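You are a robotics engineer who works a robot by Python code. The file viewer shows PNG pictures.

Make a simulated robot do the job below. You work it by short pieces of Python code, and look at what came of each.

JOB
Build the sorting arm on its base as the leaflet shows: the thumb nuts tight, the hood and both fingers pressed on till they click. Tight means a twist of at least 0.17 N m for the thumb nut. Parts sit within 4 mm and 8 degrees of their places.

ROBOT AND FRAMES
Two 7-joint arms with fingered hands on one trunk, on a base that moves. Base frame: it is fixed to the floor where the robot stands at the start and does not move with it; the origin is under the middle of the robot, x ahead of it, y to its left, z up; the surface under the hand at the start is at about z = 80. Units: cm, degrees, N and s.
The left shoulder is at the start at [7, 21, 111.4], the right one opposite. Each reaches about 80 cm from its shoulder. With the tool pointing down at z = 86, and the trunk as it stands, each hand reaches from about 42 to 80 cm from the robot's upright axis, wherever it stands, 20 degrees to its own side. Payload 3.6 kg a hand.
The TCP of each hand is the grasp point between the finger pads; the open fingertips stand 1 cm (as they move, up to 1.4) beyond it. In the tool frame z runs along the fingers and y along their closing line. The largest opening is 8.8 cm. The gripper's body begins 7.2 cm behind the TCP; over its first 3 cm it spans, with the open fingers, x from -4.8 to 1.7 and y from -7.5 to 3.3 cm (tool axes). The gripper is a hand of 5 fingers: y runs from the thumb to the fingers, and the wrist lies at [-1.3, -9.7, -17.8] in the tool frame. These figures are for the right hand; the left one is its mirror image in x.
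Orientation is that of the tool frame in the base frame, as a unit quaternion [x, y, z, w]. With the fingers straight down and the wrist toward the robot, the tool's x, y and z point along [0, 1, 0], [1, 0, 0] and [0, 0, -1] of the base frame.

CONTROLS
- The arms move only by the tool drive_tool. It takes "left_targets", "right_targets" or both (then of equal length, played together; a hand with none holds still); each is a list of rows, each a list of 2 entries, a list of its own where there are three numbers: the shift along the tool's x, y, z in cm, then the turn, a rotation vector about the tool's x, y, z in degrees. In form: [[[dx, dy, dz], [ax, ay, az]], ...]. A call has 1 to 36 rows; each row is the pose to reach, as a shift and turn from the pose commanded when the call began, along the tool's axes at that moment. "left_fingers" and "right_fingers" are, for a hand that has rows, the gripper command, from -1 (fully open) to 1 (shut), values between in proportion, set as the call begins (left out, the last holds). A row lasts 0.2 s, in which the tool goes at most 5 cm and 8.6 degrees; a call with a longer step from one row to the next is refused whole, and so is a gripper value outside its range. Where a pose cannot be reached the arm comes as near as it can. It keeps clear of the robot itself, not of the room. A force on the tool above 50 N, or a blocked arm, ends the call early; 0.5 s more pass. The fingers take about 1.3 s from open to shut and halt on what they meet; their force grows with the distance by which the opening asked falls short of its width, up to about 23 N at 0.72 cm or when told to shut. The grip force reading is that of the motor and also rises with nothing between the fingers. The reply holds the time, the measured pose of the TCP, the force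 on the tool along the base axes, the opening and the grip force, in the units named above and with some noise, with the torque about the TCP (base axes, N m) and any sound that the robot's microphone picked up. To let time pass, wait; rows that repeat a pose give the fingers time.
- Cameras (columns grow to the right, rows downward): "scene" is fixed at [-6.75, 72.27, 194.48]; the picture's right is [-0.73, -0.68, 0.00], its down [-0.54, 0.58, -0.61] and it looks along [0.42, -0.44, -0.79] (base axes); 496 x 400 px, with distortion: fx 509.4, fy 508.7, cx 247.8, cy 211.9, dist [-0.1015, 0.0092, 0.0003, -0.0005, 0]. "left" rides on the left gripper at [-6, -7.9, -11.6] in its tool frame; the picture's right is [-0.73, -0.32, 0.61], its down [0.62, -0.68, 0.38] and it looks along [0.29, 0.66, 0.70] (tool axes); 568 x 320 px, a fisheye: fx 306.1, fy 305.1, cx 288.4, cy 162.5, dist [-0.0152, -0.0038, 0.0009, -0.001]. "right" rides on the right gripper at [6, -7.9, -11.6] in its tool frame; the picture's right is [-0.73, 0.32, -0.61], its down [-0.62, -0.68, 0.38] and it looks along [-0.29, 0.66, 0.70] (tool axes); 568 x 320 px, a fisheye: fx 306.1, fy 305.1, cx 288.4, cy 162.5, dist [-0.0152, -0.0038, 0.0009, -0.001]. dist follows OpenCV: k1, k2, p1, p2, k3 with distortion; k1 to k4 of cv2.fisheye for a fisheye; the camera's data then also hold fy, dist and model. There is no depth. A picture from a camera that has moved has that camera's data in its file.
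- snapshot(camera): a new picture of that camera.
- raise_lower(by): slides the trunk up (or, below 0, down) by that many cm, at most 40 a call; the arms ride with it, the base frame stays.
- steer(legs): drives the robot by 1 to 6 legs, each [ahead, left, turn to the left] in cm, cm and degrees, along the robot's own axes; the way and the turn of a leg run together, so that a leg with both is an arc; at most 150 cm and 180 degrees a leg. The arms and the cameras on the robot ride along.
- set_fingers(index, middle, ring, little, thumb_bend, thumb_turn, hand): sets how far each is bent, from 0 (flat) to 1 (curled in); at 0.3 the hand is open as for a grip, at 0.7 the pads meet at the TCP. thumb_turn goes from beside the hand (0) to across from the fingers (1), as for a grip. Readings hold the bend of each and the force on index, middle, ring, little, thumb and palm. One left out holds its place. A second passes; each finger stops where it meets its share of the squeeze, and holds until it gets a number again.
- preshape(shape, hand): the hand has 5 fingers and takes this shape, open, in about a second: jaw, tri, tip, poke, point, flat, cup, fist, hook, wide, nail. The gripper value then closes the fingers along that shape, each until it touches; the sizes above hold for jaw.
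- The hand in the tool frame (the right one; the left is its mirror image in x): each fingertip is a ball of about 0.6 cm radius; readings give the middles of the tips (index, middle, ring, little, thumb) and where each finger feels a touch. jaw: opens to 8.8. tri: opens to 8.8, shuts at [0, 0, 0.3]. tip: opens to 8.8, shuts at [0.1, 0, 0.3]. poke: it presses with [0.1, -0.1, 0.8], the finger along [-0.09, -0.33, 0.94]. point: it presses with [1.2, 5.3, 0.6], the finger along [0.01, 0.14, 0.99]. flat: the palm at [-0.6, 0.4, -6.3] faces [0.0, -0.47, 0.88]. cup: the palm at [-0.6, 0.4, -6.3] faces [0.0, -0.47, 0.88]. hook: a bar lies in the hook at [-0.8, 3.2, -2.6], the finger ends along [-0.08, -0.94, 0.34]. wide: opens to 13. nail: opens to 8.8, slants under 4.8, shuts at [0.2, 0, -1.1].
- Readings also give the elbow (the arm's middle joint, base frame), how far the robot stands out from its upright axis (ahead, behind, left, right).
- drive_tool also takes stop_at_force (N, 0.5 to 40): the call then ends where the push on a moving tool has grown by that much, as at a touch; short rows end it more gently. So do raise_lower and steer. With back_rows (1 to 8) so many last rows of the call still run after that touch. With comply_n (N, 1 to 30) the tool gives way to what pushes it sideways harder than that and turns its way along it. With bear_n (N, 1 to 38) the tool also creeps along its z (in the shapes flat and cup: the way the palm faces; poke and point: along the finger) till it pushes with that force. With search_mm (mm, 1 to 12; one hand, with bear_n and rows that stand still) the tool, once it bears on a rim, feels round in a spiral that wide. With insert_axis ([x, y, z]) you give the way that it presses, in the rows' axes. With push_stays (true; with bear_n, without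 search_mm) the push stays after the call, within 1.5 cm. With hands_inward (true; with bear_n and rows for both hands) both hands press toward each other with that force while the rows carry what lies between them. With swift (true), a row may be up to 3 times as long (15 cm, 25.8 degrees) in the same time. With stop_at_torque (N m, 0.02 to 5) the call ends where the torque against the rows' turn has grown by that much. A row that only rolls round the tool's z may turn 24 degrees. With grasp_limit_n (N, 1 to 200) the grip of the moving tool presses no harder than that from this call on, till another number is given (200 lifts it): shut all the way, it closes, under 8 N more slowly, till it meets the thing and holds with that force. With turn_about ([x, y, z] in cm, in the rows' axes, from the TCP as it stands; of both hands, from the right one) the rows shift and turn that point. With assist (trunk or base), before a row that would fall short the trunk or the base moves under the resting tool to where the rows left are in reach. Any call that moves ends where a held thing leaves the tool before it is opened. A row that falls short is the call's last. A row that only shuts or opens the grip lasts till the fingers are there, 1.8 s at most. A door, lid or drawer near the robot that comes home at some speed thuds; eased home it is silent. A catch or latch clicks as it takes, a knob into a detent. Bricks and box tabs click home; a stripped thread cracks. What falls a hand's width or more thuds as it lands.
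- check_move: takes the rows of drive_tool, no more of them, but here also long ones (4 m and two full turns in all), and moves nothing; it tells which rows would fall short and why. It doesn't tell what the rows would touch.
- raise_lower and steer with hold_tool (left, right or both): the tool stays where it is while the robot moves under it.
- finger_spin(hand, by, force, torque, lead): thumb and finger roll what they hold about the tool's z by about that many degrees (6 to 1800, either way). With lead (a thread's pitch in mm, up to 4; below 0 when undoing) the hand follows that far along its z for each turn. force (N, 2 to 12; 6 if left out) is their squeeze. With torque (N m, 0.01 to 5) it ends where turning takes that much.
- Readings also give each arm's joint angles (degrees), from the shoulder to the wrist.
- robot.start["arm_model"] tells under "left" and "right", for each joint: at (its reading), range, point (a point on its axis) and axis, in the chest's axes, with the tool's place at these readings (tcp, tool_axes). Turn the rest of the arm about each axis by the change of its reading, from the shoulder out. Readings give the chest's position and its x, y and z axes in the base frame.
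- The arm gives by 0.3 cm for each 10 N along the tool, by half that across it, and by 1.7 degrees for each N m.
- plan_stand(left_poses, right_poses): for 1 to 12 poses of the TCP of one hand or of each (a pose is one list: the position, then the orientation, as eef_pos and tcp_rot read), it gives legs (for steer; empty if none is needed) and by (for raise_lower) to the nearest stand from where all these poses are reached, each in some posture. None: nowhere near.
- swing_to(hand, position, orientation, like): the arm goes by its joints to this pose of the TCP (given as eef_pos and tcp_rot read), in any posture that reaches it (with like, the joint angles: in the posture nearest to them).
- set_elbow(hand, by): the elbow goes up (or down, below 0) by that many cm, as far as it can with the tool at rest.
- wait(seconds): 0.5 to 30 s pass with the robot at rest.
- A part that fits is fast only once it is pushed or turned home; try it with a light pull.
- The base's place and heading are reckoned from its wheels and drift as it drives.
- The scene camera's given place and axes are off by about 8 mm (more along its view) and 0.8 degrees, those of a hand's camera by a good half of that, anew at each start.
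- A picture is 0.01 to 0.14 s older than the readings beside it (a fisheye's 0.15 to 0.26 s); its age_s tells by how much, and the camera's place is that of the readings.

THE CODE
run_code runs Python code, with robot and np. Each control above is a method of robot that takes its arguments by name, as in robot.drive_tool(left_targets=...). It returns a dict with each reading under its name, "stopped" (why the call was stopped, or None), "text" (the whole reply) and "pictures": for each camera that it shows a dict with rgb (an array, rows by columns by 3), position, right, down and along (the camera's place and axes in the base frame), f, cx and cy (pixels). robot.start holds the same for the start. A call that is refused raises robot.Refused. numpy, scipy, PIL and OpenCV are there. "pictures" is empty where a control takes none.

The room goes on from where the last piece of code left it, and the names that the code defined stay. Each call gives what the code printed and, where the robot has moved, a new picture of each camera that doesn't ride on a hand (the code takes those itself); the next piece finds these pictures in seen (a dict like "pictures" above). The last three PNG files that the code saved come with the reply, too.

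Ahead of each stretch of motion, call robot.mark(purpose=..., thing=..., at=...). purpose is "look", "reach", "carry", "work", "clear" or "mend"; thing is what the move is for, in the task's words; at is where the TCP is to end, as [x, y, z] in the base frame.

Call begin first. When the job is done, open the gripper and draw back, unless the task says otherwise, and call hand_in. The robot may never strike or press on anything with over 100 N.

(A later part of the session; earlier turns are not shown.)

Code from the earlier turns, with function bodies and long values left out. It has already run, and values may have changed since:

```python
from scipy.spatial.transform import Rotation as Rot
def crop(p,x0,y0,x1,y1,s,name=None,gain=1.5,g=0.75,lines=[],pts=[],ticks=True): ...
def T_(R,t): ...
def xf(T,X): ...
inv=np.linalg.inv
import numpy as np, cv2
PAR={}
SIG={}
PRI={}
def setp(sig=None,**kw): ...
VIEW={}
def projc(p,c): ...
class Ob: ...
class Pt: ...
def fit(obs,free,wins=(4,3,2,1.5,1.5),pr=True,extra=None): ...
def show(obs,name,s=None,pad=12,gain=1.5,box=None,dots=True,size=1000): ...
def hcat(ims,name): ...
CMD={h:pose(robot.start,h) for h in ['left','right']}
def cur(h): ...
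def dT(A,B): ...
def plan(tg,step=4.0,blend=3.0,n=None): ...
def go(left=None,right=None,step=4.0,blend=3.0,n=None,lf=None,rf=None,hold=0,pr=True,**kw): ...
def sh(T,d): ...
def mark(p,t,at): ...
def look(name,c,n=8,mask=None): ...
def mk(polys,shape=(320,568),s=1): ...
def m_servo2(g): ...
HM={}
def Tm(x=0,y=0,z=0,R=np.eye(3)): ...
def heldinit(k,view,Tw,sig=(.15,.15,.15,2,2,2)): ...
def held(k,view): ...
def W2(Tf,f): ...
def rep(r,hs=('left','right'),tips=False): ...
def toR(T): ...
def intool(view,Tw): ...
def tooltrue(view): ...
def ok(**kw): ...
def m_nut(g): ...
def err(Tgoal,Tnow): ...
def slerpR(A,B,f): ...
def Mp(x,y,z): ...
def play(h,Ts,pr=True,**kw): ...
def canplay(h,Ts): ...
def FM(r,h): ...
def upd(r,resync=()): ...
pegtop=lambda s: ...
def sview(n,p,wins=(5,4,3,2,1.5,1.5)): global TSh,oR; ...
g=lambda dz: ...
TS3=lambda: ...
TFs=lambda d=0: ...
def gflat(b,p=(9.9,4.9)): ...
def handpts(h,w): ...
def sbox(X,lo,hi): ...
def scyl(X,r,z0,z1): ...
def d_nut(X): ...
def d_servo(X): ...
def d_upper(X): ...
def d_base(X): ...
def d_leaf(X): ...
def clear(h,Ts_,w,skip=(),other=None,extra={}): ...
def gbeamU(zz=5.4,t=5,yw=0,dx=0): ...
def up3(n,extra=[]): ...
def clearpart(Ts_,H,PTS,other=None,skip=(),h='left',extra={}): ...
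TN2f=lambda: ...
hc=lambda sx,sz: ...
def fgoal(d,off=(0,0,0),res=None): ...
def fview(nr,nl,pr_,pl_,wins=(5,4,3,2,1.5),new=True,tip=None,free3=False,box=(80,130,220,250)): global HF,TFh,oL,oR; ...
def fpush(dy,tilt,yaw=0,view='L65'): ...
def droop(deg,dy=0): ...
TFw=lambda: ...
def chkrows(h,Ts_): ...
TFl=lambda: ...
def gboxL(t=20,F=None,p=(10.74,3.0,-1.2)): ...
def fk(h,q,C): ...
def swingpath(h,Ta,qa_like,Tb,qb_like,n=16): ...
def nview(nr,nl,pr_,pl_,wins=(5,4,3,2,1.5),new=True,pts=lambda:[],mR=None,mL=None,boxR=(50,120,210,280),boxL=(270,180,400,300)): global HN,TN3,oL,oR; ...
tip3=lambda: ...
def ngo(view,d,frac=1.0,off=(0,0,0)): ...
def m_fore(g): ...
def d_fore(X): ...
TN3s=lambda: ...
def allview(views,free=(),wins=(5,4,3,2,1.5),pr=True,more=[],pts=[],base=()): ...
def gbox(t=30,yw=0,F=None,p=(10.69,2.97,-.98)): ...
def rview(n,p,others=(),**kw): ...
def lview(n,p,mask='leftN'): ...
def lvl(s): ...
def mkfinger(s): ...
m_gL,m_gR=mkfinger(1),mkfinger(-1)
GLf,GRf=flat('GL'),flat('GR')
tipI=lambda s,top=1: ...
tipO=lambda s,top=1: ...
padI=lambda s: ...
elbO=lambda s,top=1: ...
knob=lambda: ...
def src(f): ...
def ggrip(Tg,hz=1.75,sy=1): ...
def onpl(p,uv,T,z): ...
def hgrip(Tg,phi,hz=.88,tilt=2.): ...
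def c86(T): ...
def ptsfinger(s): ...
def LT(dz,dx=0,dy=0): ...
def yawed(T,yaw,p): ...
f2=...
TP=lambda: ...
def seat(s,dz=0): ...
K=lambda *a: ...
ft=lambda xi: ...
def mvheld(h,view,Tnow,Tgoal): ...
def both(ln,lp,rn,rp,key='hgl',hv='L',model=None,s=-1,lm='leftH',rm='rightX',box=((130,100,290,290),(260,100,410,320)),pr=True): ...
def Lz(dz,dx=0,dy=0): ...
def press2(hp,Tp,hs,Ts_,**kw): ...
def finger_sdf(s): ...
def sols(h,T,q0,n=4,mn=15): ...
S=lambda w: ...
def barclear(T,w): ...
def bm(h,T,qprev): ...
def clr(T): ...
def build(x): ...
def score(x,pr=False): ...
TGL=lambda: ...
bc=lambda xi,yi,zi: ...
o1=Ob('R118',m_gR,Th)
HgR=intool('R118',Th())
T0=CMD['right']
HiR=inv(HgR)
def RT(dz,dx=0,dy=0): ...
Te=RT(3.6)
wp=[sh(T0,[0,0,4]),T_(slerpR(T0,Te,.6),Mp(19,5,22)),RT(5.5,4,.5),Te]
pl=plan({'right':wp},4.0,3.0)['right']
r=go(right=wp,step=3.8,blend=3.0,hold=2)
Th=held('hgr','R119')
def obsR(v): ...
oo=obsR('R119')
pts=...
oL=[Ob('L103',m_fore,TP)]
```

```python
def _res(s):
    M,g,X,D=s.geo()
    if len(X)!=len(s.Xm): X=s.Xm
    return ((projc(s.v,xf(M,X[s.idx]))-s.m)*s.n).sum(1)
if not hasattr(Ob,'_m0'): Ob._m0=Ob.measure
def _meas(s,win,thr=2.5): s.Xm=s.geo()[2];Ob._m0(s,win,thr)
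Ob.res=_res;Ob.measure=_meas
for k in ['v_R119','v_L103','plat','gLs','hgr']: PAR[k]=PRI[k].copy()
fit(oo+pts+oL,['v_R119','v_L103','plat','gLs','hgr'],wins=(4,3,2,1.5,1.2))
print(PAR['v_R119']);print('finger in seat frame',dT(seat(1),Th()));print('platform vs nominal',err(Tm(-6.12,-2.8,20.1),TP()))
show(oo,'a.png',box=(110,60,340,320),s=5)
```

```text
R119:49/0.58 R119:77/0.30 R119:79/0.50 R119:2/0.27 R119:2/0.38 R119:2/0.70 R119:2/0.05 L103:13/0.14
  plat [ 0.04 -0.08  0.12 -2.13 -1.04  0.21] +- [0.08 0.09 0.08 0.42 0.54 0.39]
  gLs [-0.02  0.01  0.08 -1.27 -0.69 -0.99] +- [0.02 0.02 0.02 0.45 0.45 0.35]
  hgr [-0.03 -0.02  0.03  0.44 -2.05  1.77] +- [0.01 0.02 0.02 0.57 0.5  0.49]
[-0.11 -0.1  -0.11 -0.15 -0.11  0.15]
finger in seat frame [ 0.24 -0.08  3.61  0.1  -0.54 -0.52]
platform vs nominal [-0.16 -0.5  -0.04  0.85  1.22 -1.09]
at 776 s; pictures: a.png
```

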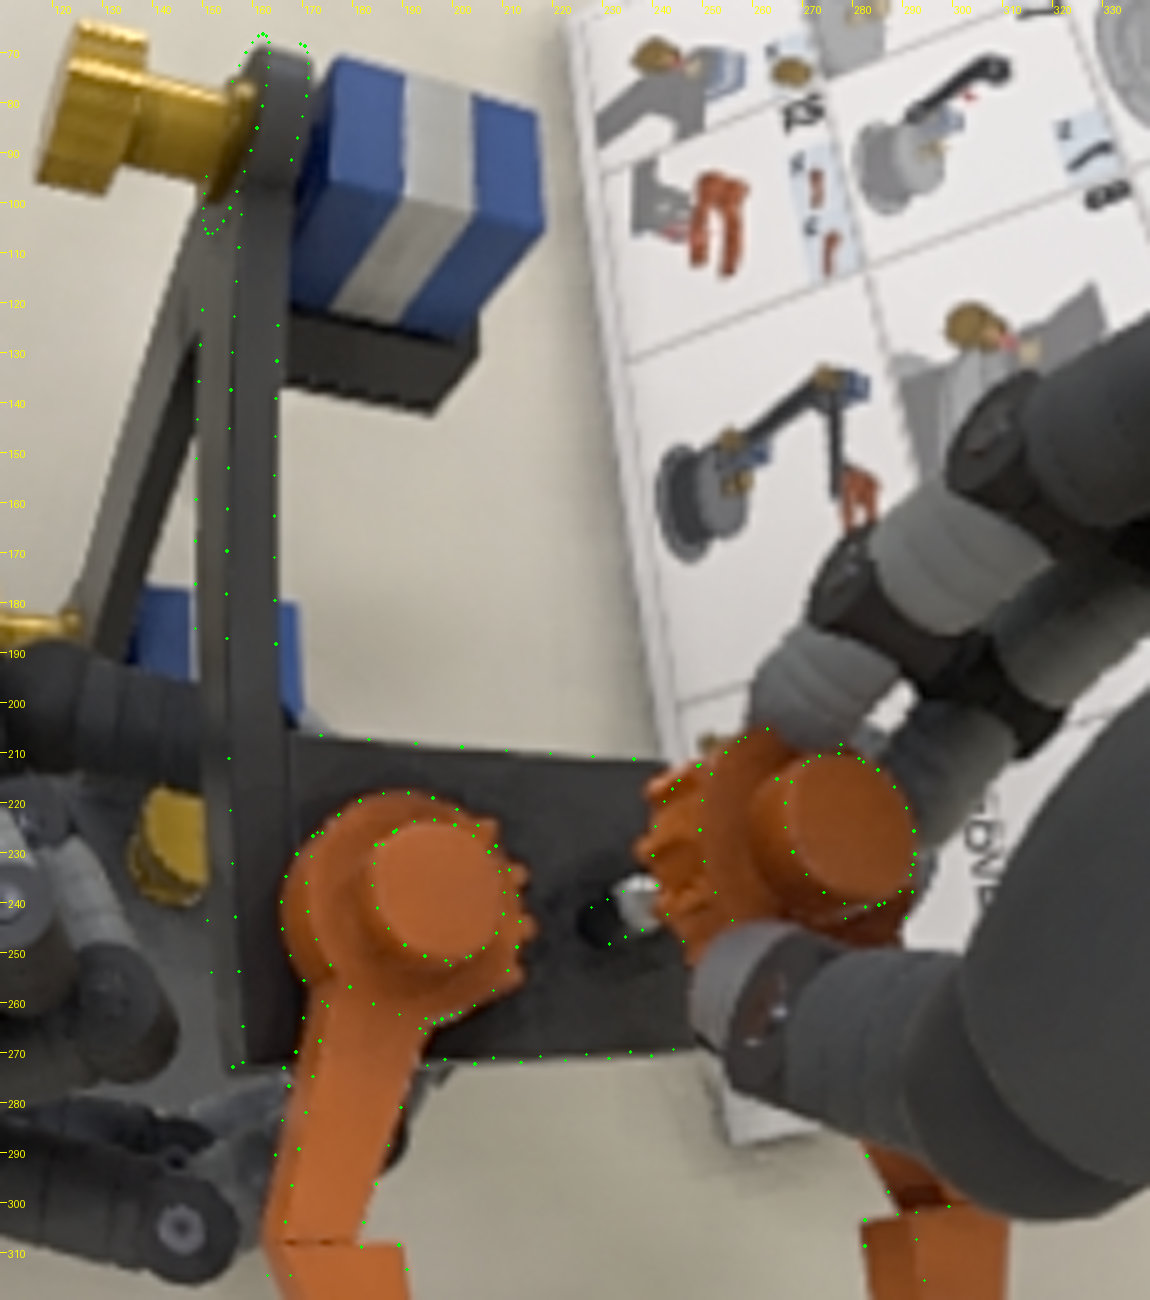

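```python
Tg=mvheld('right','R119',Th(),seat(1,1.55));print(dT(CMD['right'],Tg))
def rv2(n,p): look(n,'right',mask=HM['rightH2']);PAR['v_'+n]=PAR['v_'+p].copy();PRI['v_'+n]=PAR['v_'+p].copy();SIG['v_'+n]=np.array([.12,.12,.12,.2,.2,.2])
if ok(right=Tg):
    r=go(right=Tg,n=4,hold=2,stop_at_force=2.5);rep(r,['left'])
    rv2('R120','R119');Th=held('hgr','R120');o2=obsR('R120')
    fit(oo+pts+o2,['v_R119','v_R120','plat','gLs','hgr'],wins=(4,3,2,1.5,1.2))
    print(PAR['v_R119'],PAR['v_R120']);print('finger in seat frame',dT(seat(1),Th()));print('platform vs nominal',err(Tm(-6.12,-2.8,20.1),TP()))
    show(o2,'a.png',box=(130,40,340,320),s=5)
```

```text
[ 0.02  0.13  2.07 -0.38  0.41 -0.51]
right pos [ 46.71  12.14 103.4 ] z [ 0.02  0.09 -1.  ] yaw 68.6 F [-0.08, 0.04, -0.43] M [-0.04, -0.03, 0.03] w 1.56 gf 12.1 q [83, 35, -118, 121, 25, -37, 64] dcmd [-0.1  -0.02  0.04  0.02 -0.33  0.2 ]
  touch [[0.65, 0.83, 0.31], [-0.64, 0.72, 0.32], None, None, [0.02, -1.34, 0.17]] [8.1, 3.2, 0.0, 0.1, 11.0, 0.0]
left pos [44.77 12.36 98.5 ] z [0.91 0.2  0.37] yaw -77.4 F [-0.02, -0.29, 0.27] M [-0.02, -0.02, 0.01] w 1.89 gf 12.0 q [21, 28, -96, 85, -111, -65, 36] dcmd [-0.09 -0.17  0.08  0.26  0.08 -0.04]
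  touch [[-0.68, 1.07, 0.35], [0.75, 1.04, 0.27], None, None, [-0.01, -1.2, 0.2]] [4.8, 5.8, 0.0, 0.0, 10.4, 0.0]
R119:51/0.58 R119:77/0.30 R119:82/0.40 R119:2/0.37 R119:2/0.42 R119:2/0.72 R119:2/0.08 R120:52/0.45 R120:73/0.32 R120:79/0.32
  plat [-0.04 -0.08  0.12 -1.74 -1.94 -0.13] +- [0.08 0.08 0.08 0.41 0.28 0.21]
  gLs [-0.02  0.01  0.08 -1.3  -0.52 -0.91] +- [0.01 0.01 0.02 0.42 0.4  0.26]
  hgr [-0.03 -0.04  0.04  0.51 -2.21  1.7 ] +- [0.01 0.02 0.02 0.5  0.44 0.41]
[-0.15 -0.16 -0.04 -0.17 -0.04  0.21] [-0.08  0.06 -0.05 -0.21 -0.1   0.11]
finger in seat frame [0.02 0.01 1.47 0.14 0.33 0.15]
platform vs nominal [-0.24 -0.42 -0.24  1.23  0.32 -1.46]
at 778 s; pictures: scene, a.png
```

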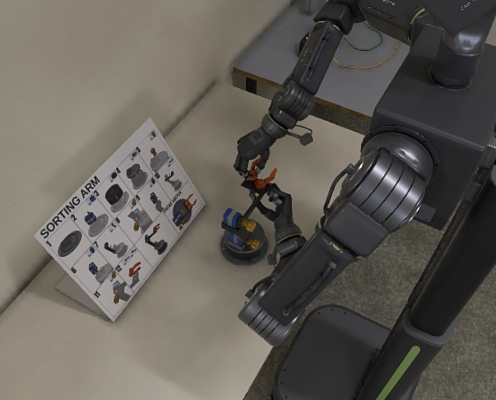

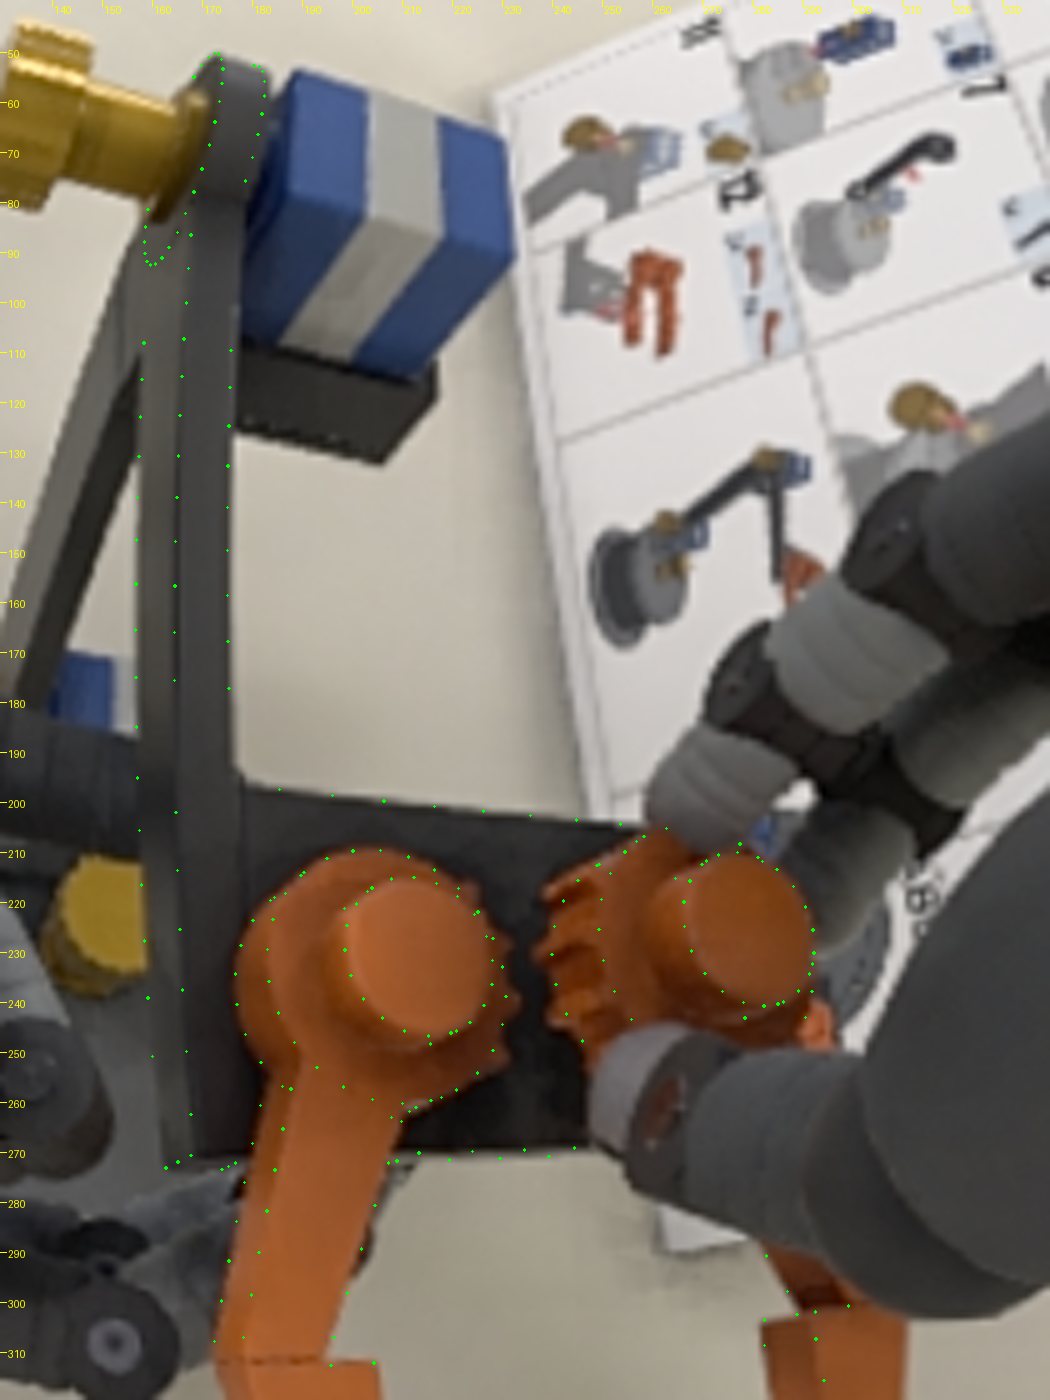

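```python
mark('work','right finger',RT(0))
Th0=Th();tt=tooltrue('R120');C0=CMD['right'].copy();S0=seat(1)
def Rz(dz,dx=0,dy=0): return C0@inv(tt)@S0@T_(np.eye(3),[dx,dy,dz])@inv(Th0)@tt
pl=[Rz(z) for z in (1.35,1.2,1.05,.9,.7,.5,.3)]
z0=cur('right')
r=play('right',pl+[pl[-1]]*2,stop_at_force=2.5);rep(r,['left'])
print('went',dT(z0,cur('right')),FM(r,'right'),FM(r,'left'))
rv2('R121','R120');Th=held('hgr','R121');o3=obsR('R121')
setp([.04,.04,.04,.7,.7,1],hgr=PAR['hgr']);setp([.06,.06,.06,.7,.7,.7],plat=PAR['plat'])
fit(o3,['v_R121','plat','hgr'],wins=(4,3,2,1.5,1.2));print('finger in seat frame',dT(seat(1),Th()))
show(o3,'a.png',box=(160,170,340,320),s=6)
```

```text
STOPPED: stopped in row 7 (right hand): the force on the tool changed by as much as was asked; the commanded pose now lies on the row's line, as far along as the tool got
right pos [ 46.68  11.98 102.84] z [ 0.01  0.08 -1.  ] yaw 68.6 F [0.9, 0.2, 1.2] M [0.04, -0.03, -0.02] w 1.56 gf 11.5 q [83, 34, -120, 120, 25, -37, 65] dcmd [-0.13 -0.16 -0.58  0.08  0.03  0.06]
  touch [[0.77, 0.86, 0.29], [-0.51, 0.83, 0.32], None, None, [0.12, -1.29, 0.18]] [8.6, 2.9, 0.1, 0.0, 11.1, 0.0]
STOPPED: stopped in row 7 (right hand): the force on the tool changed by as much as was asked; the commanded pose now lies on the row's line, as far along as the tool got
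left pos [44.75 12.37 98.48] z [0.91 0.19 0.37] yaw -77.4 F [0.5, 0.1, 0.1] M [0.07, 0.0, 0.01] w 1.88 gf 12.2 q [21, 29, -96, 85, -111, -65, 36] dcmd [-0.1  -0.18  0.05  0.14  0.11  0.18]
  touch [[-0.72, 1.13, 0.26], [0.69, 1.2, 0.25], None, None, [-0.04, -1.18, 0.21]] [4.7, 5.8, 0.1, 0.1, 10.5, 0.1]
went [-0.04 -0.21  0.54  0.4   0.27  0.01] (array([0. , 0.9, 1.2]), array([ 0.04,  0.03, -0.02])) (array([0. , 0.5, 0.1]), array([0.02, 0.07, 0.01]))
R121:55/0.38 R121:78/0.32 R121:75/0.38
  plat [-0.01 -0.06  0.12 -1.76 -1.63 -0.12] +- [0.05 0.05 0.05 0.39 0.27 0.22]
  hgr [-0.04 -0.06  0.03  0.73 -1.88  0.71] +- [0.02 0.02 0.03 0.56 0.52 0.52]
finger in seat frame [ 0.05 -0.08  1.01 -0.08  0.15 -0.73]
at 780 s; pictures: scene, a.png
```

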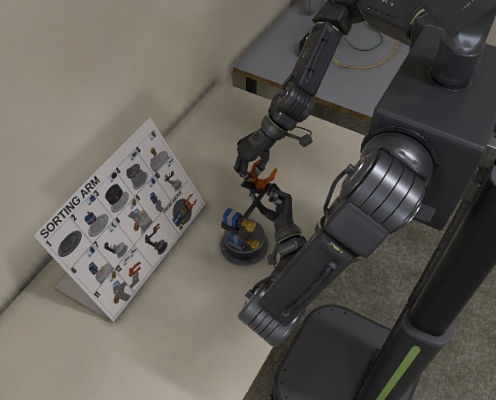

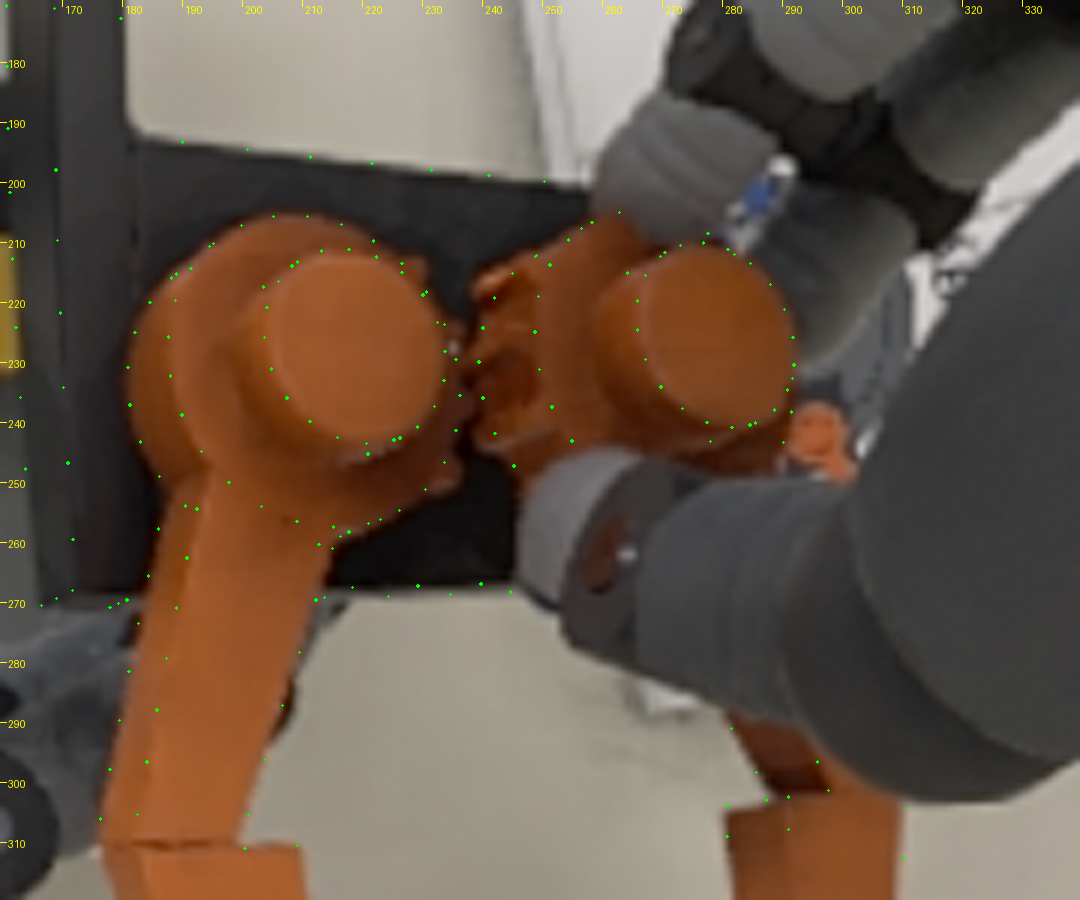

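```python
Th0=Th();tt=tooltrue('R121');C0=CMD['right'].copy();S0=seat(1)
pl=[Rz(z,-.01,.03) for z in (1.05,1.05,.95,.8,.65,.5,.3)]
z0=cur('right')
r=play('right',pl+[pl[-1]]*2,stop_at_force=3);rep(r,['left'])
print('went',dT(z0,cur('right')),FM(r,'right'),FM(r,'left'))
rv2('R122','R121');Th=held('hgr','R122');o3=obsR('R122')
setp([.04,.04,.04,.7,.7,1],hgr=PAR['hgr']);setp([.06,.06,.06,.7,.7,.7],plat=PAR['plat'])
fit(o3,['v_R122','plat','hgr'],wins=(4,3,2,1.5,1.2));print('finger in seat frame',dT(seat(1),Th()))
show(o3,'a.png',box=(160,170,340,320),s=6)
```

```text
STOPPED: stopped in row 6 (right hand): the force on the tool changed by as much as was asked; the commanded pose now lies on the row's line, as far along as the tool got
right pos [ 46.84  12.14 102.76] z [ 0.01  0.08 -1.  ] yaw 69.1 F [0.7, 1.2, -0.4] M [0.02, -0.02, 0.02] w 1.58 gf 12.1 q [83, 34, -120, 120, 26, -36, 65] dcmd [-0.02  0.12 -0.62  0.04  0.22  0.27]
  touch [[0.74, 0.94, 0.28], [-0.48, 0.8, 0.28], None, None, [0.04, -1.37, 0.22]] [8.9, 3.0, 0.0, 0.0, 10.8, 0.1]
STOPPED: stopped in row 6 (right hand): the force on the tool changed by as much as was asked; the commanded pose now lies on the row's line, as far along as the tool got
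left pos [44.73 12.35 98.5 ] z [0.91 0.19 0.37] yaw -77.5 F [0.4, -0.6, 0.5] M [0.02, 0.0, 0.01] w 1.89 gf 12.6 q [21, 29, -96, 85, -111, -65, 36] dcmd [-0.08 -0.16  0.04  0.2   0.07 -0.13]
  touch [[-0.73, 1.03, 0.29], [0.86, 1.02, 0.24], None, None, [0.0, -1.24, 0.23]] [4.9, 6.4, 0.0, 0.0, 10.7, 0.0]
went [-0.09  0.2   0.1   0.14  0.11 -0.47] (array([-1. ,  1. , -0.4]), array([0.02, 0.01, 0.02])) (array([0.7, 0.3, 0.5]), array([0.01, 0.02, 0.01]))
R122:53/0.33 R122:75/0.34 R122:77/0.35
  plat [-0.03 -0.06  0.13 -1.49 -2.04 -0.31] +- [0.05 0.05 0.05 0.38 0.28 0.22]
  hgr [-0.04 -0.09  0.03  0.75 -1.66 -0.01] +- [0.01 0.02 0.03 0.55 0.52 0.5 ]
finger in seat frame [-0.07  0.08  0.78 -0.48  0.79 -0.8 ]
at 781 s; pictures: scene, a.png
```

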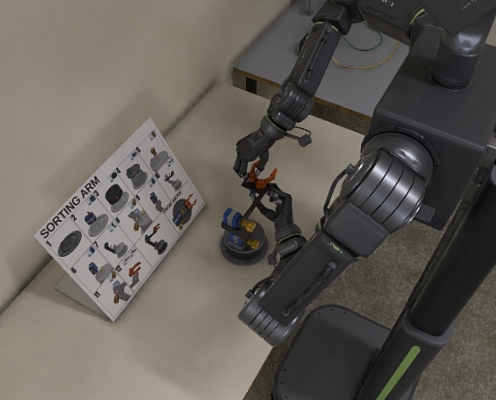

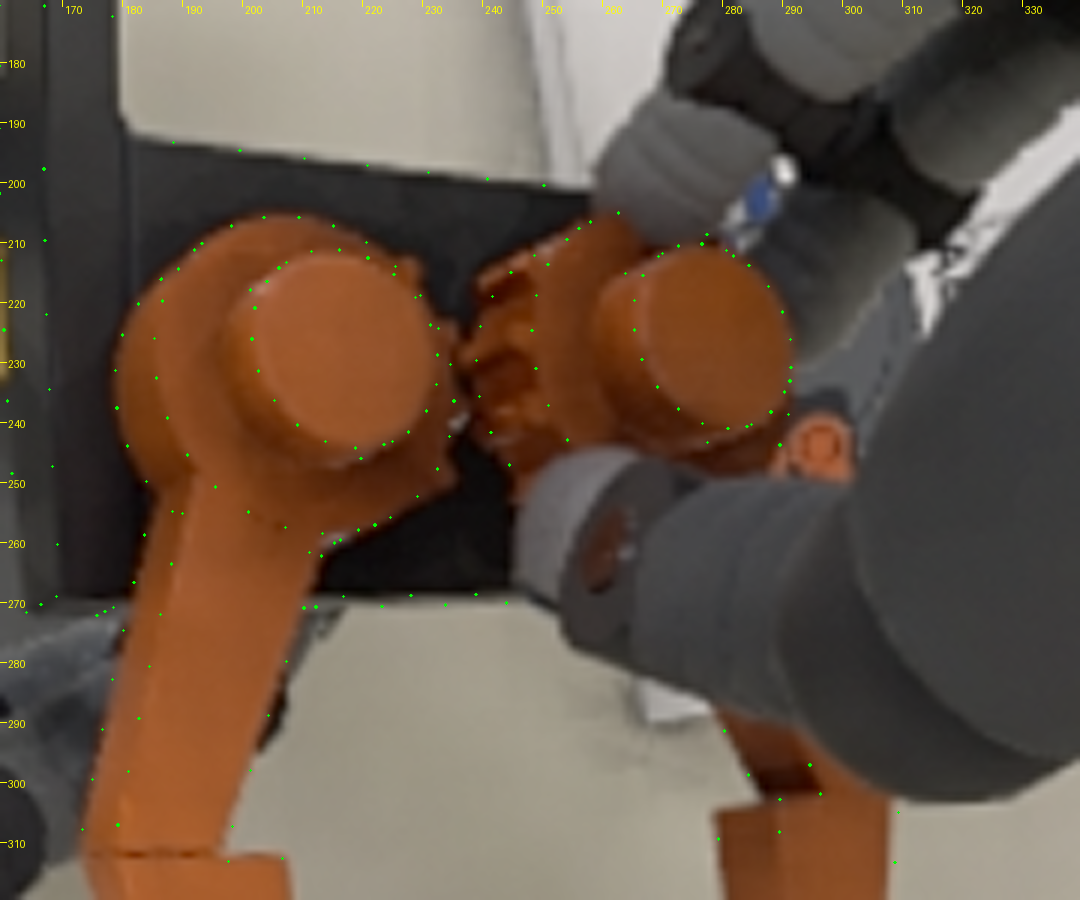

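```python
lview('L104','L103','leftH');SIG['v_L104']=np.array([.1,.1,.1,.15,.15,.15]);VIEW['L104']['mask']=None
look('S12','scene',n=12)
oL=[Ob('L104',m_gR,Th,occ=[(m_fore,TP),(m_gL,TGL)]),Ob('L104',m_gL,TGL,occ=[(m_fore,TP)]),Ob('L104',m_fore,TP)]
hcat([show(oL,None,box=(190,150,350,320),s=5,dots=False),show(oL,None,box=(190,150,350,320),s=5)],'a.png')
crop(VIEW['S12'],225,140,300,215,12,'b.png',gain=1.8)
```

```text
at 781 s; pictures: a.png, b.png
```

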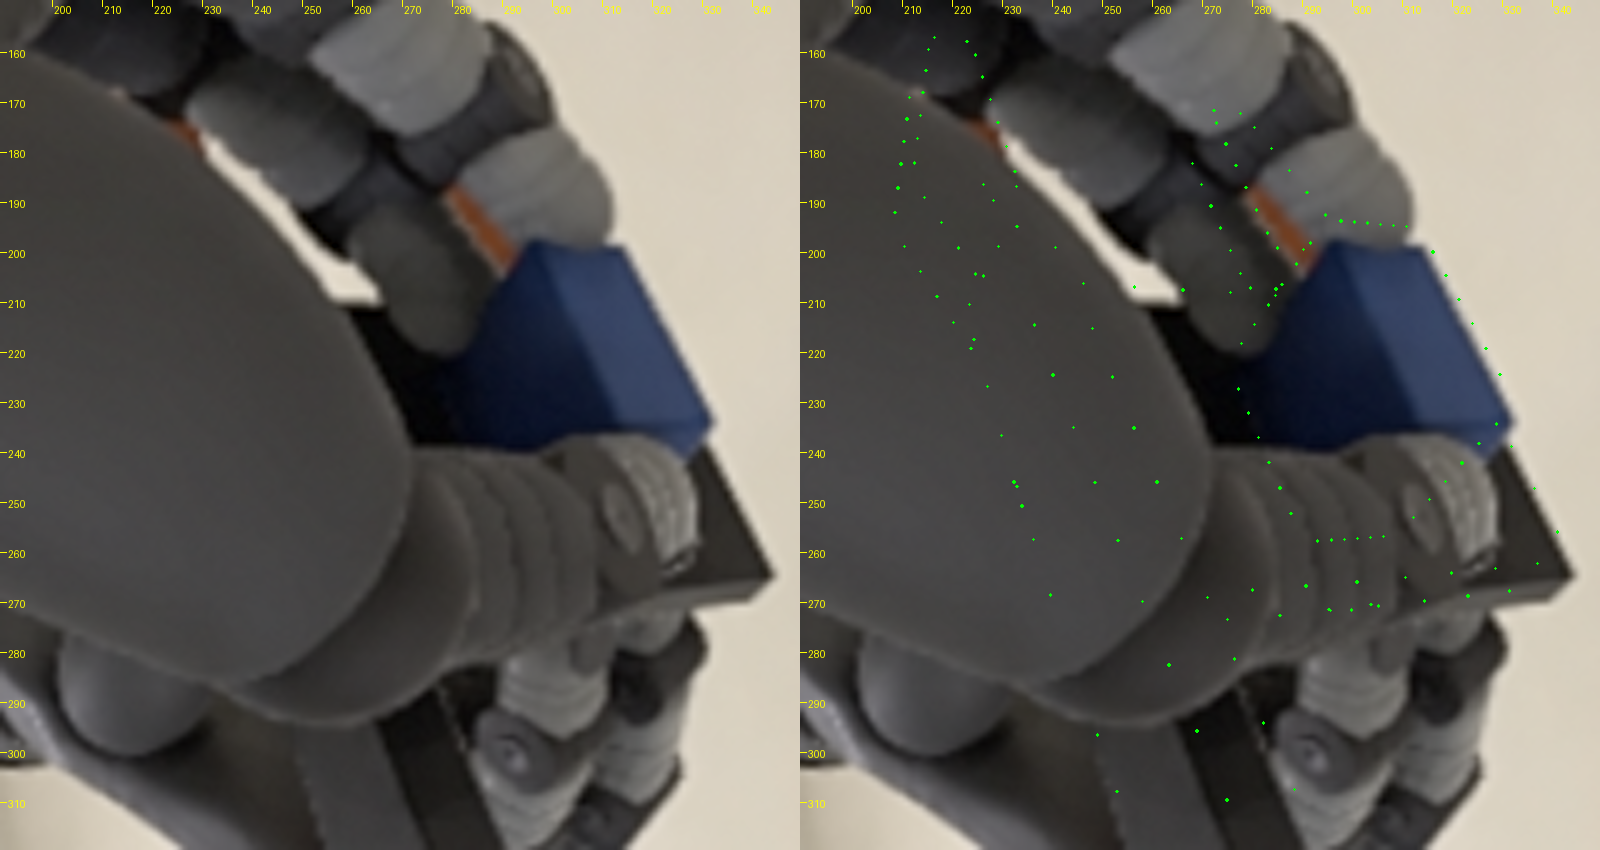

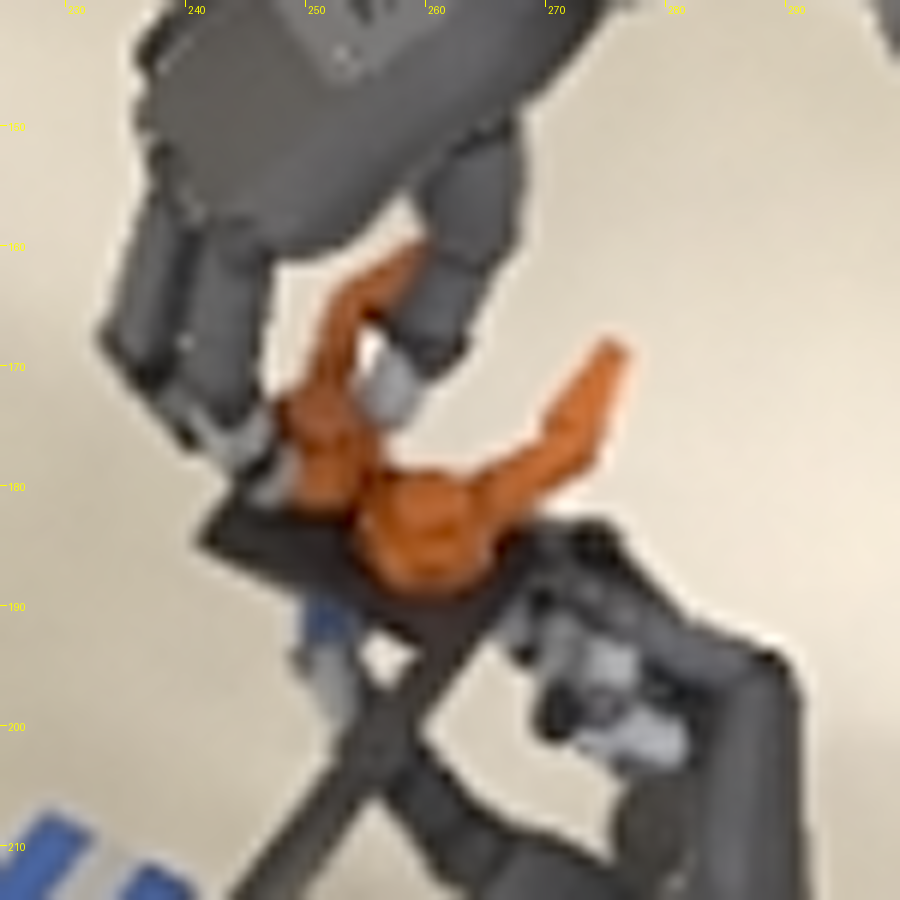

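```python
print(PAR['v_S12'],SIG['v_S12'],PAR.get('v_S11'),SIG.get('v_S11'))
VIEW['S12']['mask']=mk([[(254.5,167),(257,164),(260,160),(262,150),(270,150),(268,165),(263,171),(259,176),(255,174)],[(232,155),(247,160),(248,172),(249.5,177),(249,182),(244,181),(232,168)],[(266,183.5),(276,181.5),(290,192),(280,206),(266,196)]],shape=(400,496))
SIG['v_S12']=np.array([.6,.6,.6,.3,.3,.3])
oS=[Ob('S12',m_gR,Th,occ=[(m_gL,TGL)]),Ob('S12',m_gL,TGL),Ob('S12',m_fore,TP,occ=[(m_gL,TGL),(m_gR,Th),(m_servo2,TS3)])]
fit(oS[1:],['v_S12'],wins=(3,2.5,2,1.5,1.2))
I0=show(oS,None,box=(235,150,285,200),s=16)
setp([.15,.15,.2,1,1,1],hgr=PAR['hgr']);setp([.15,.15,.15,.7,.7,.7],plat=PAR['plat'])
fit(o3+oS,['v_R122','v_S12','plat','hgr'],wins=(1.5,1.5,1.2,1.2));print('finger in seat frame',dT(seat(1),Th()))
print(intool('R122',Th()).round(2))
hcat([I0,show(oS,None,box=(235,150,285,200),s=16)],'a.png')
```

```text
[0. 0. 0. 0. 0. 0.] [0. 0. 0. 0. 0. 0.] [0. 0. 0. 0. 0. 0.] [0. 0. 0. 0. 0. 0.]
S12:99/0.23 S12:109/0.28
R122:55/0.34 R122:75/0.36 R122:77/0.29 S12:47/0.23 S12:96/0.21 S12:105/0.28
  plat [-0.08 -0.06  0.14 -1.43 -1.99 -0.36] +- [0.1  0.1  0.1  0.36 0.27 0.19]
  hgr [-0.02 -0.18  0.14  0.64 -1.23  0.19] +- [0.02 0.04 0.05 0.68 0.63 0.54]
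finger in seat frame [-0.04 -0.02  0.91 -0.63  1.2  -0.62]
[[-0.53 -0.85  0.02  0.2 ]
 [-0.84  0.53  0.05 -0.28]
 [-0.05  0.01 -1.    0.74]
 [ 0.    0.    0.    1.  ]]
at 781 s; pictures: a.png
```

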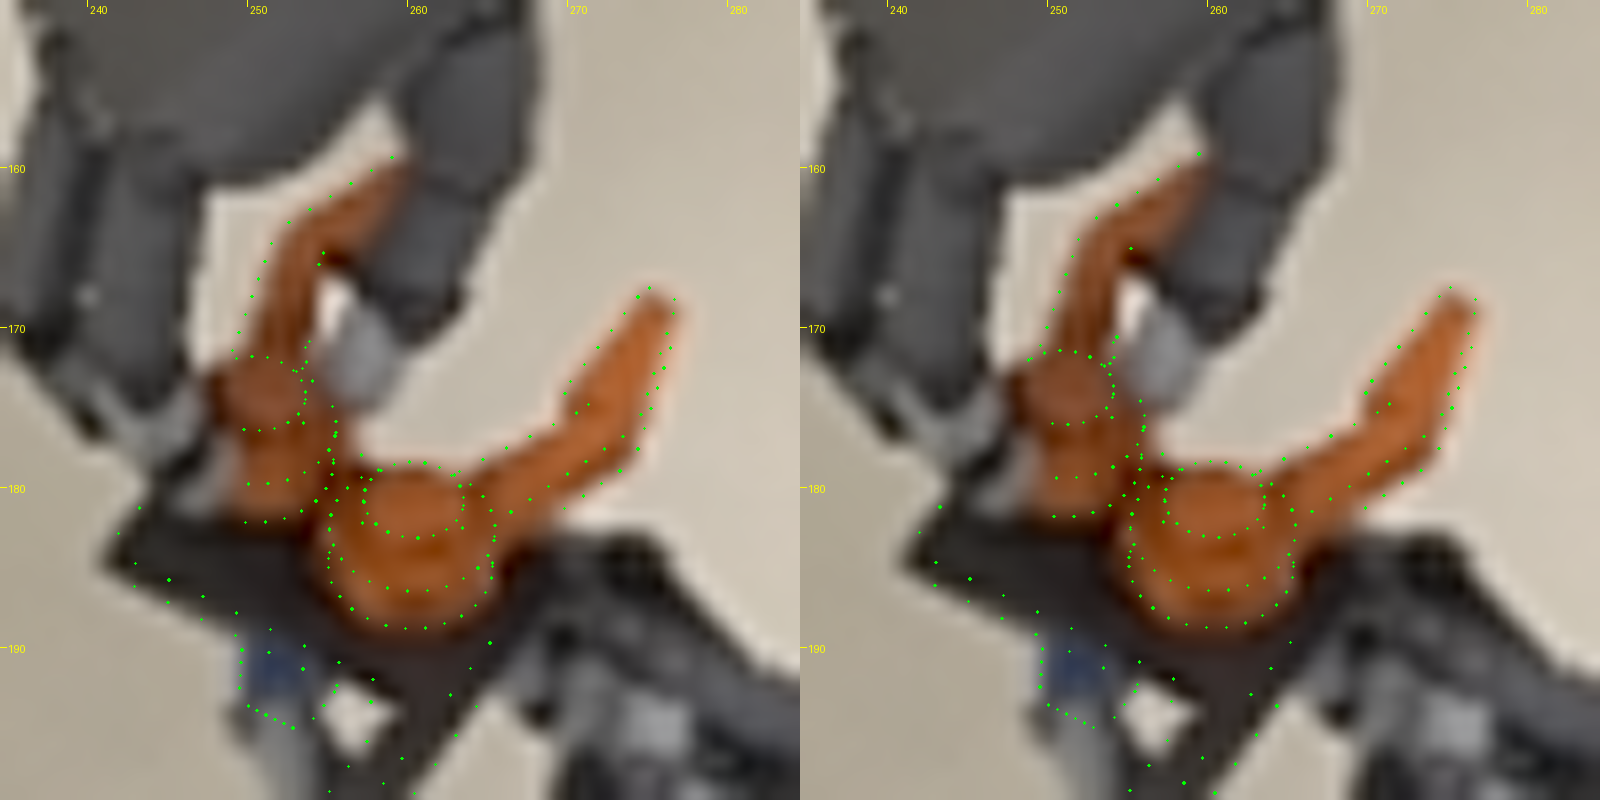

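```python
r=upd(robot.wait(seconds=1.0));rep(r);print(FM(r,'right'),FM(r,'left'));print(r['right_fingertips'])
look('R123','right',n=24,mask=HM['rightH2']);PAR['v_R123']=PAR['v_R122'].copy();PRI['v_R123']=PAR['v_R122'].copy();SIG['v_R123']=np.array([.1,.1,.1,.15,.15,.15])
hcat([crop(VIEW['R121'],215,200,265,265,14,gain=2.6),crop(VIEW['R123'],215,200,265,265,14,gain=2.6)],'a.png')
```

```text
left pos [44.74 12.35 98.49] z [0.91 0.19 0.37] yaw -77.5 F [-1.03, -0.52, 0.18] M [0.03, 0.01, 0.03] w 1.89 gf 12.1 q [21, 29, -96, 85, -111, -65, 36] dcmd [-0.09 -0.16  0.04  0.11  0.08 -0.07]
  touch [[-0.66, 1.07, 0.27], [0.76, 1.04, 0.3], None, None, [-0.04, -1.25, 0.24]] [4.8, 6.5, 0.1, 0.1, 10.7, 0.1]
right pos [ 46.85  12.14 102.76] z [ 0.01  0.08 -1.  ] yaw 69.0 F [0.46, 0.64, -0.43] M [0.01, -0.03, -0.03] w 1.58 gf 11.8 q [83, 34, -120, 120, 26, -36, 65] dcmd [-0.01  0.    0.   -0.03 -0.12  0.13]
  touch [[0.66, 0.83, 0.23], [-0.55, 0.79, 0.32], None, None, [0.18, -1.32, 0.17]] [8.9, 3.0, 0.1, 0.1, 10.8, 0.0]
(array([-0.5,  0.6, -0.4]), array([ 0.03,  0.  , -0.03])) (array([ 0.3, -1.1,  0.2]), array([-0.  ,  0.03,  0.03]))
[[0.74, 1.17, 0.27], [-0.71, 1.12, 0.25], [-2.11, -0.34, -5.51], [-3.1, -0.49, -5.94], [0.03, -1.67, 0.2]]
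at 782 s; pictures: scene, a.png
```

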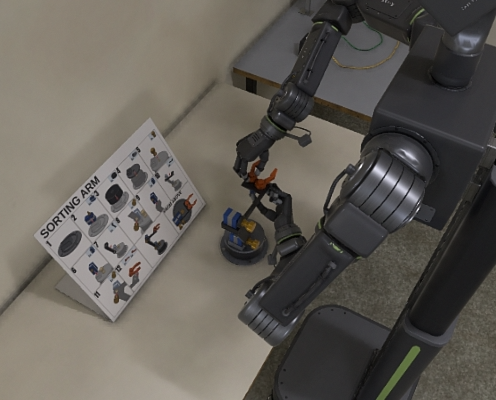

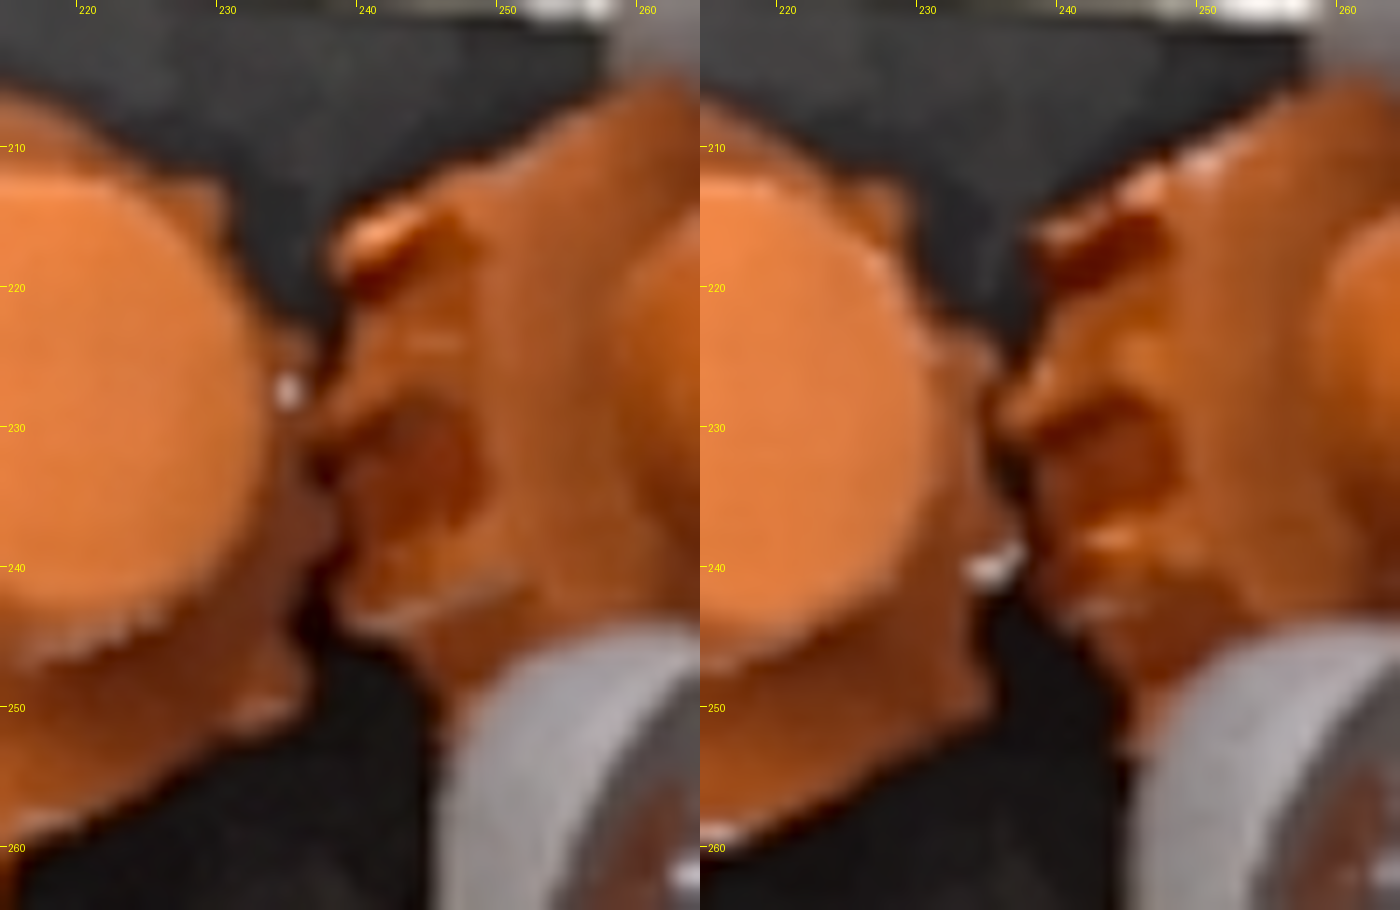

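```python
C0=CMD['right'].copy();Rp=TP()[:3,:3]
def Rd(dx,dy,dz): return sh(C0,Rp@[dx,dy,dz])
pl=[Rd(-.04,.12,z) for z in (0.02,0,-.1,-.2,-.32,-.45,-.6)]
z0=cur('right')
r=play('right',pl+[pl[-1]]*2,stop_at_force=4);rep(r,['left'])
print('went',(Rp.T@(cur('right')[:3,3]-z0[:3,3])).round(2),FM(r,'right'),FM(r,'left'))
rv2('R124','R122');Th=held('hgr','R124');o3=obsR('R124')
setp([.03,.02,.02,.7,.7,1],hgr=PAR['hgr']);setp([.06,.06,.06,.7,.7,.7],plat=PAR['plat'])
fit(o3,['v_R124','plat','hgr'],wins=(4,3,2,1.5,1.2));print('finger in seat frame',dT(seat(1),Th()))
show(o3,'a.png',box=(160,170,340,320),s=6)
```

```text
right pos [ 46.96  12.14 102.26] z [ 0.01  0.08 -1.  ] yaw 69.0 F [0.39, -0.08, 0.14] M [-0.02, 0.01, 0.0] w 1.58 gf 11.8 q [82, 34, -120, 119, 25, -36, 65] dcmd [-0.02 -0.06 -0.1  -0.12  0.02  0.13]
  touch [[0.81, 0.87, 0.31], [-0.51, 0.83, 0.35], None, None, [0.09, -1.33, 0.22]] [8.8, 2.8, 0.0, 0.0, 11.0, 0.0]
left pos [44.76 12.36 98.5 ] z [0.91 0.19 0.37] yaw -77.5 F [0.09, -0.55, 0.14] M [0.02, 0.03, 0.01] w 1.88 gf 11.9 q [21, 29, -96, 85, -111, -64, 36] dcmd [-0.09 -0.17  0.07  0.11  0.08 -0.07]
  touch [[-0.75, 1.13, 0.36], [0.79, 1.11, 0.35], None, None, [0.01, -1.26, 0.12]] [4.6, 6.2, 0.0, 0.1, 10.8, 0.0]
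went [ 0.02  0.09 -0.5 ] (array([0.2, 0.4, 0.1]), array([-0.01, -0.02,  0.  ])) (array([ 0.6, -0. ,  0.1]), array([-0.03,  0.03,  0.01]))
R124:55/0.42 R124:76/0.33 R124:76/0.37
  plat [-0.07 -0.08  0.14 -1.69 -2.13 -0.19] +- [0.05 0.05 0.05 0.37 0.27 0.22]
  hgr [-0.02 -0.18  0.14  0.41 -0.98  0.02] +- [0.01 0.01 0.02 0.53 0.5  0.49]
finger in seat frame [-0.05  0.03  0.35 -0.64  1.54 -0.95]
at 784 s; pictures: scene, a.png
```

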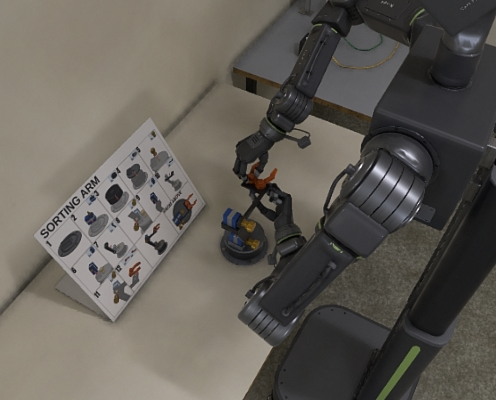

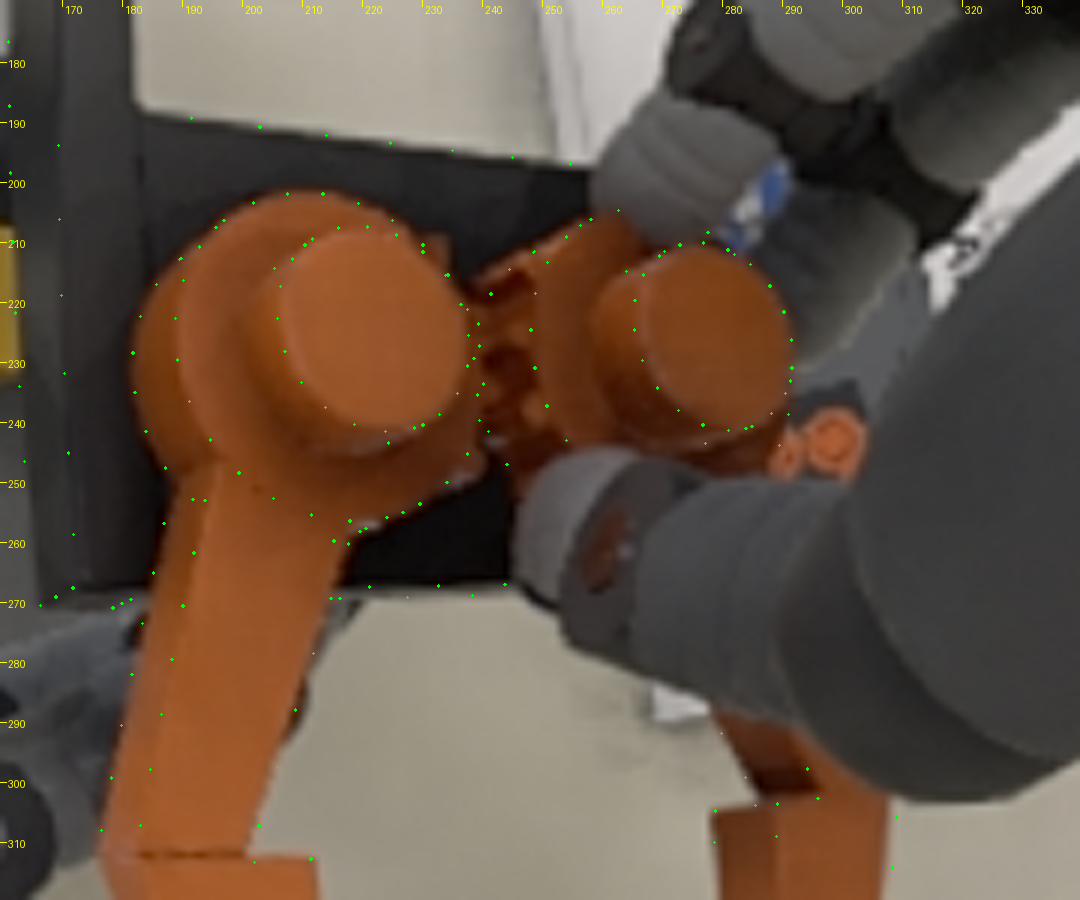

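```python
C0=CMD['right'].copy();L0=CMD['left'].copy();up=TP()[:3,2]
C0=T_(TP()[:3,:3]@Rot.from_rotvec(np.radians([.3,-.8,.9])).as_matrix()@TP()[:3,:3].T@C0[:3,:3],C0[:3,3])
zs=[-.1,-.22,-.34,-.45,-.55,-.62,-.62,-.62];us=[0,0,.02,.06,.1,.14,.14,.14]
r=press2('right',[Rd(0,0,z) for z in zs],'left',[sh(L0,up*u) for u in us],left_fingers=1,right_fingers=1,grasp_limit_n=15,stop_at_force=8)
rv2('R125','R124');Th=held('hgr','R125');o3=obsR('R125')
setp([.03,.03,.03,.7,.7,1],hgr=PAR['hgr']);setp([.06,.06,.06,.7,.7,.7],plat=PAR['plat'])
fit(o3,['v_R125','plat','hgr'],wins=(4,3,2,1.5,1.2));print('finger in seat frame',dT(seat(1),Th()))
show(o3,'a.png',box=(160,170,340,320),s=6)
```

```text
>>> heard: snap
left pos [44.6  12.38 98.57] z [0.91 0.19 0.37] yaw -77.5 F [0.66, -0.02, -0.45] M [0.08, -0.03, 0.01] w 1.83 gf 15.2 q [21, 29, -96, 86, -111, -64, 36] dcmd [-0.1  -0.22 -0.1   0.11  0.08 -0.07]
  touch [[-0.79, 1.08, 0.3], [0.7, 1.14, 0.35], None, None, [-0.07, -1.13, 0.22]] [5.7, 7.2, 0.0, 0.1, 13.9, 0.0]
right pos [ 46.86  12.19 101.81] z [ 0.02  0.07 -1.  ] yaw 70.0 F [-0.39, -0.47, 4.44] M [-0.12, 0.05, 0.0] w 1.49 gf 15.0 q [82, 33, -120, 118, 25, -36, 64] dcmd [ 0.11 -0.05 -0.27  0.03 -0.03 -0.02]
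  touch [[0.7, 0.87, 0.32], [-0.51, 0.75, 0.32], None, None, [0.09, -1.42, 0.34]] [10.0, 3.8, 0.0, 0.0, 19.5, 0.0]
  extra {'heard': 'snap'}
F left (array([ 0.2,  0.6, -0.4]), array([0.05, 0.07, 0.01])) right (array([ 0.4, -0.5,  4.4]), array([-0.08, -0.1 ,  0.  ]))
R125:52/0.39 R125:72/0.24 R125:74/0.32
  plat [-0.07 -0.07  0.15 -1.9  -1.97 -0.62] +- [0.05 0.05 0.05 0.37 0.27 0.22]
  hgr [-0.04 -0.16  0.16  0.05 -1.35  1.21] +- [0.01 0.02 0.02 0.55 0.51 0.52]
finger in seat frame [-0.1   0.07 -0.15 -0.29  0.03  1.74]
at 787 s; pictures: scene, a.png
```

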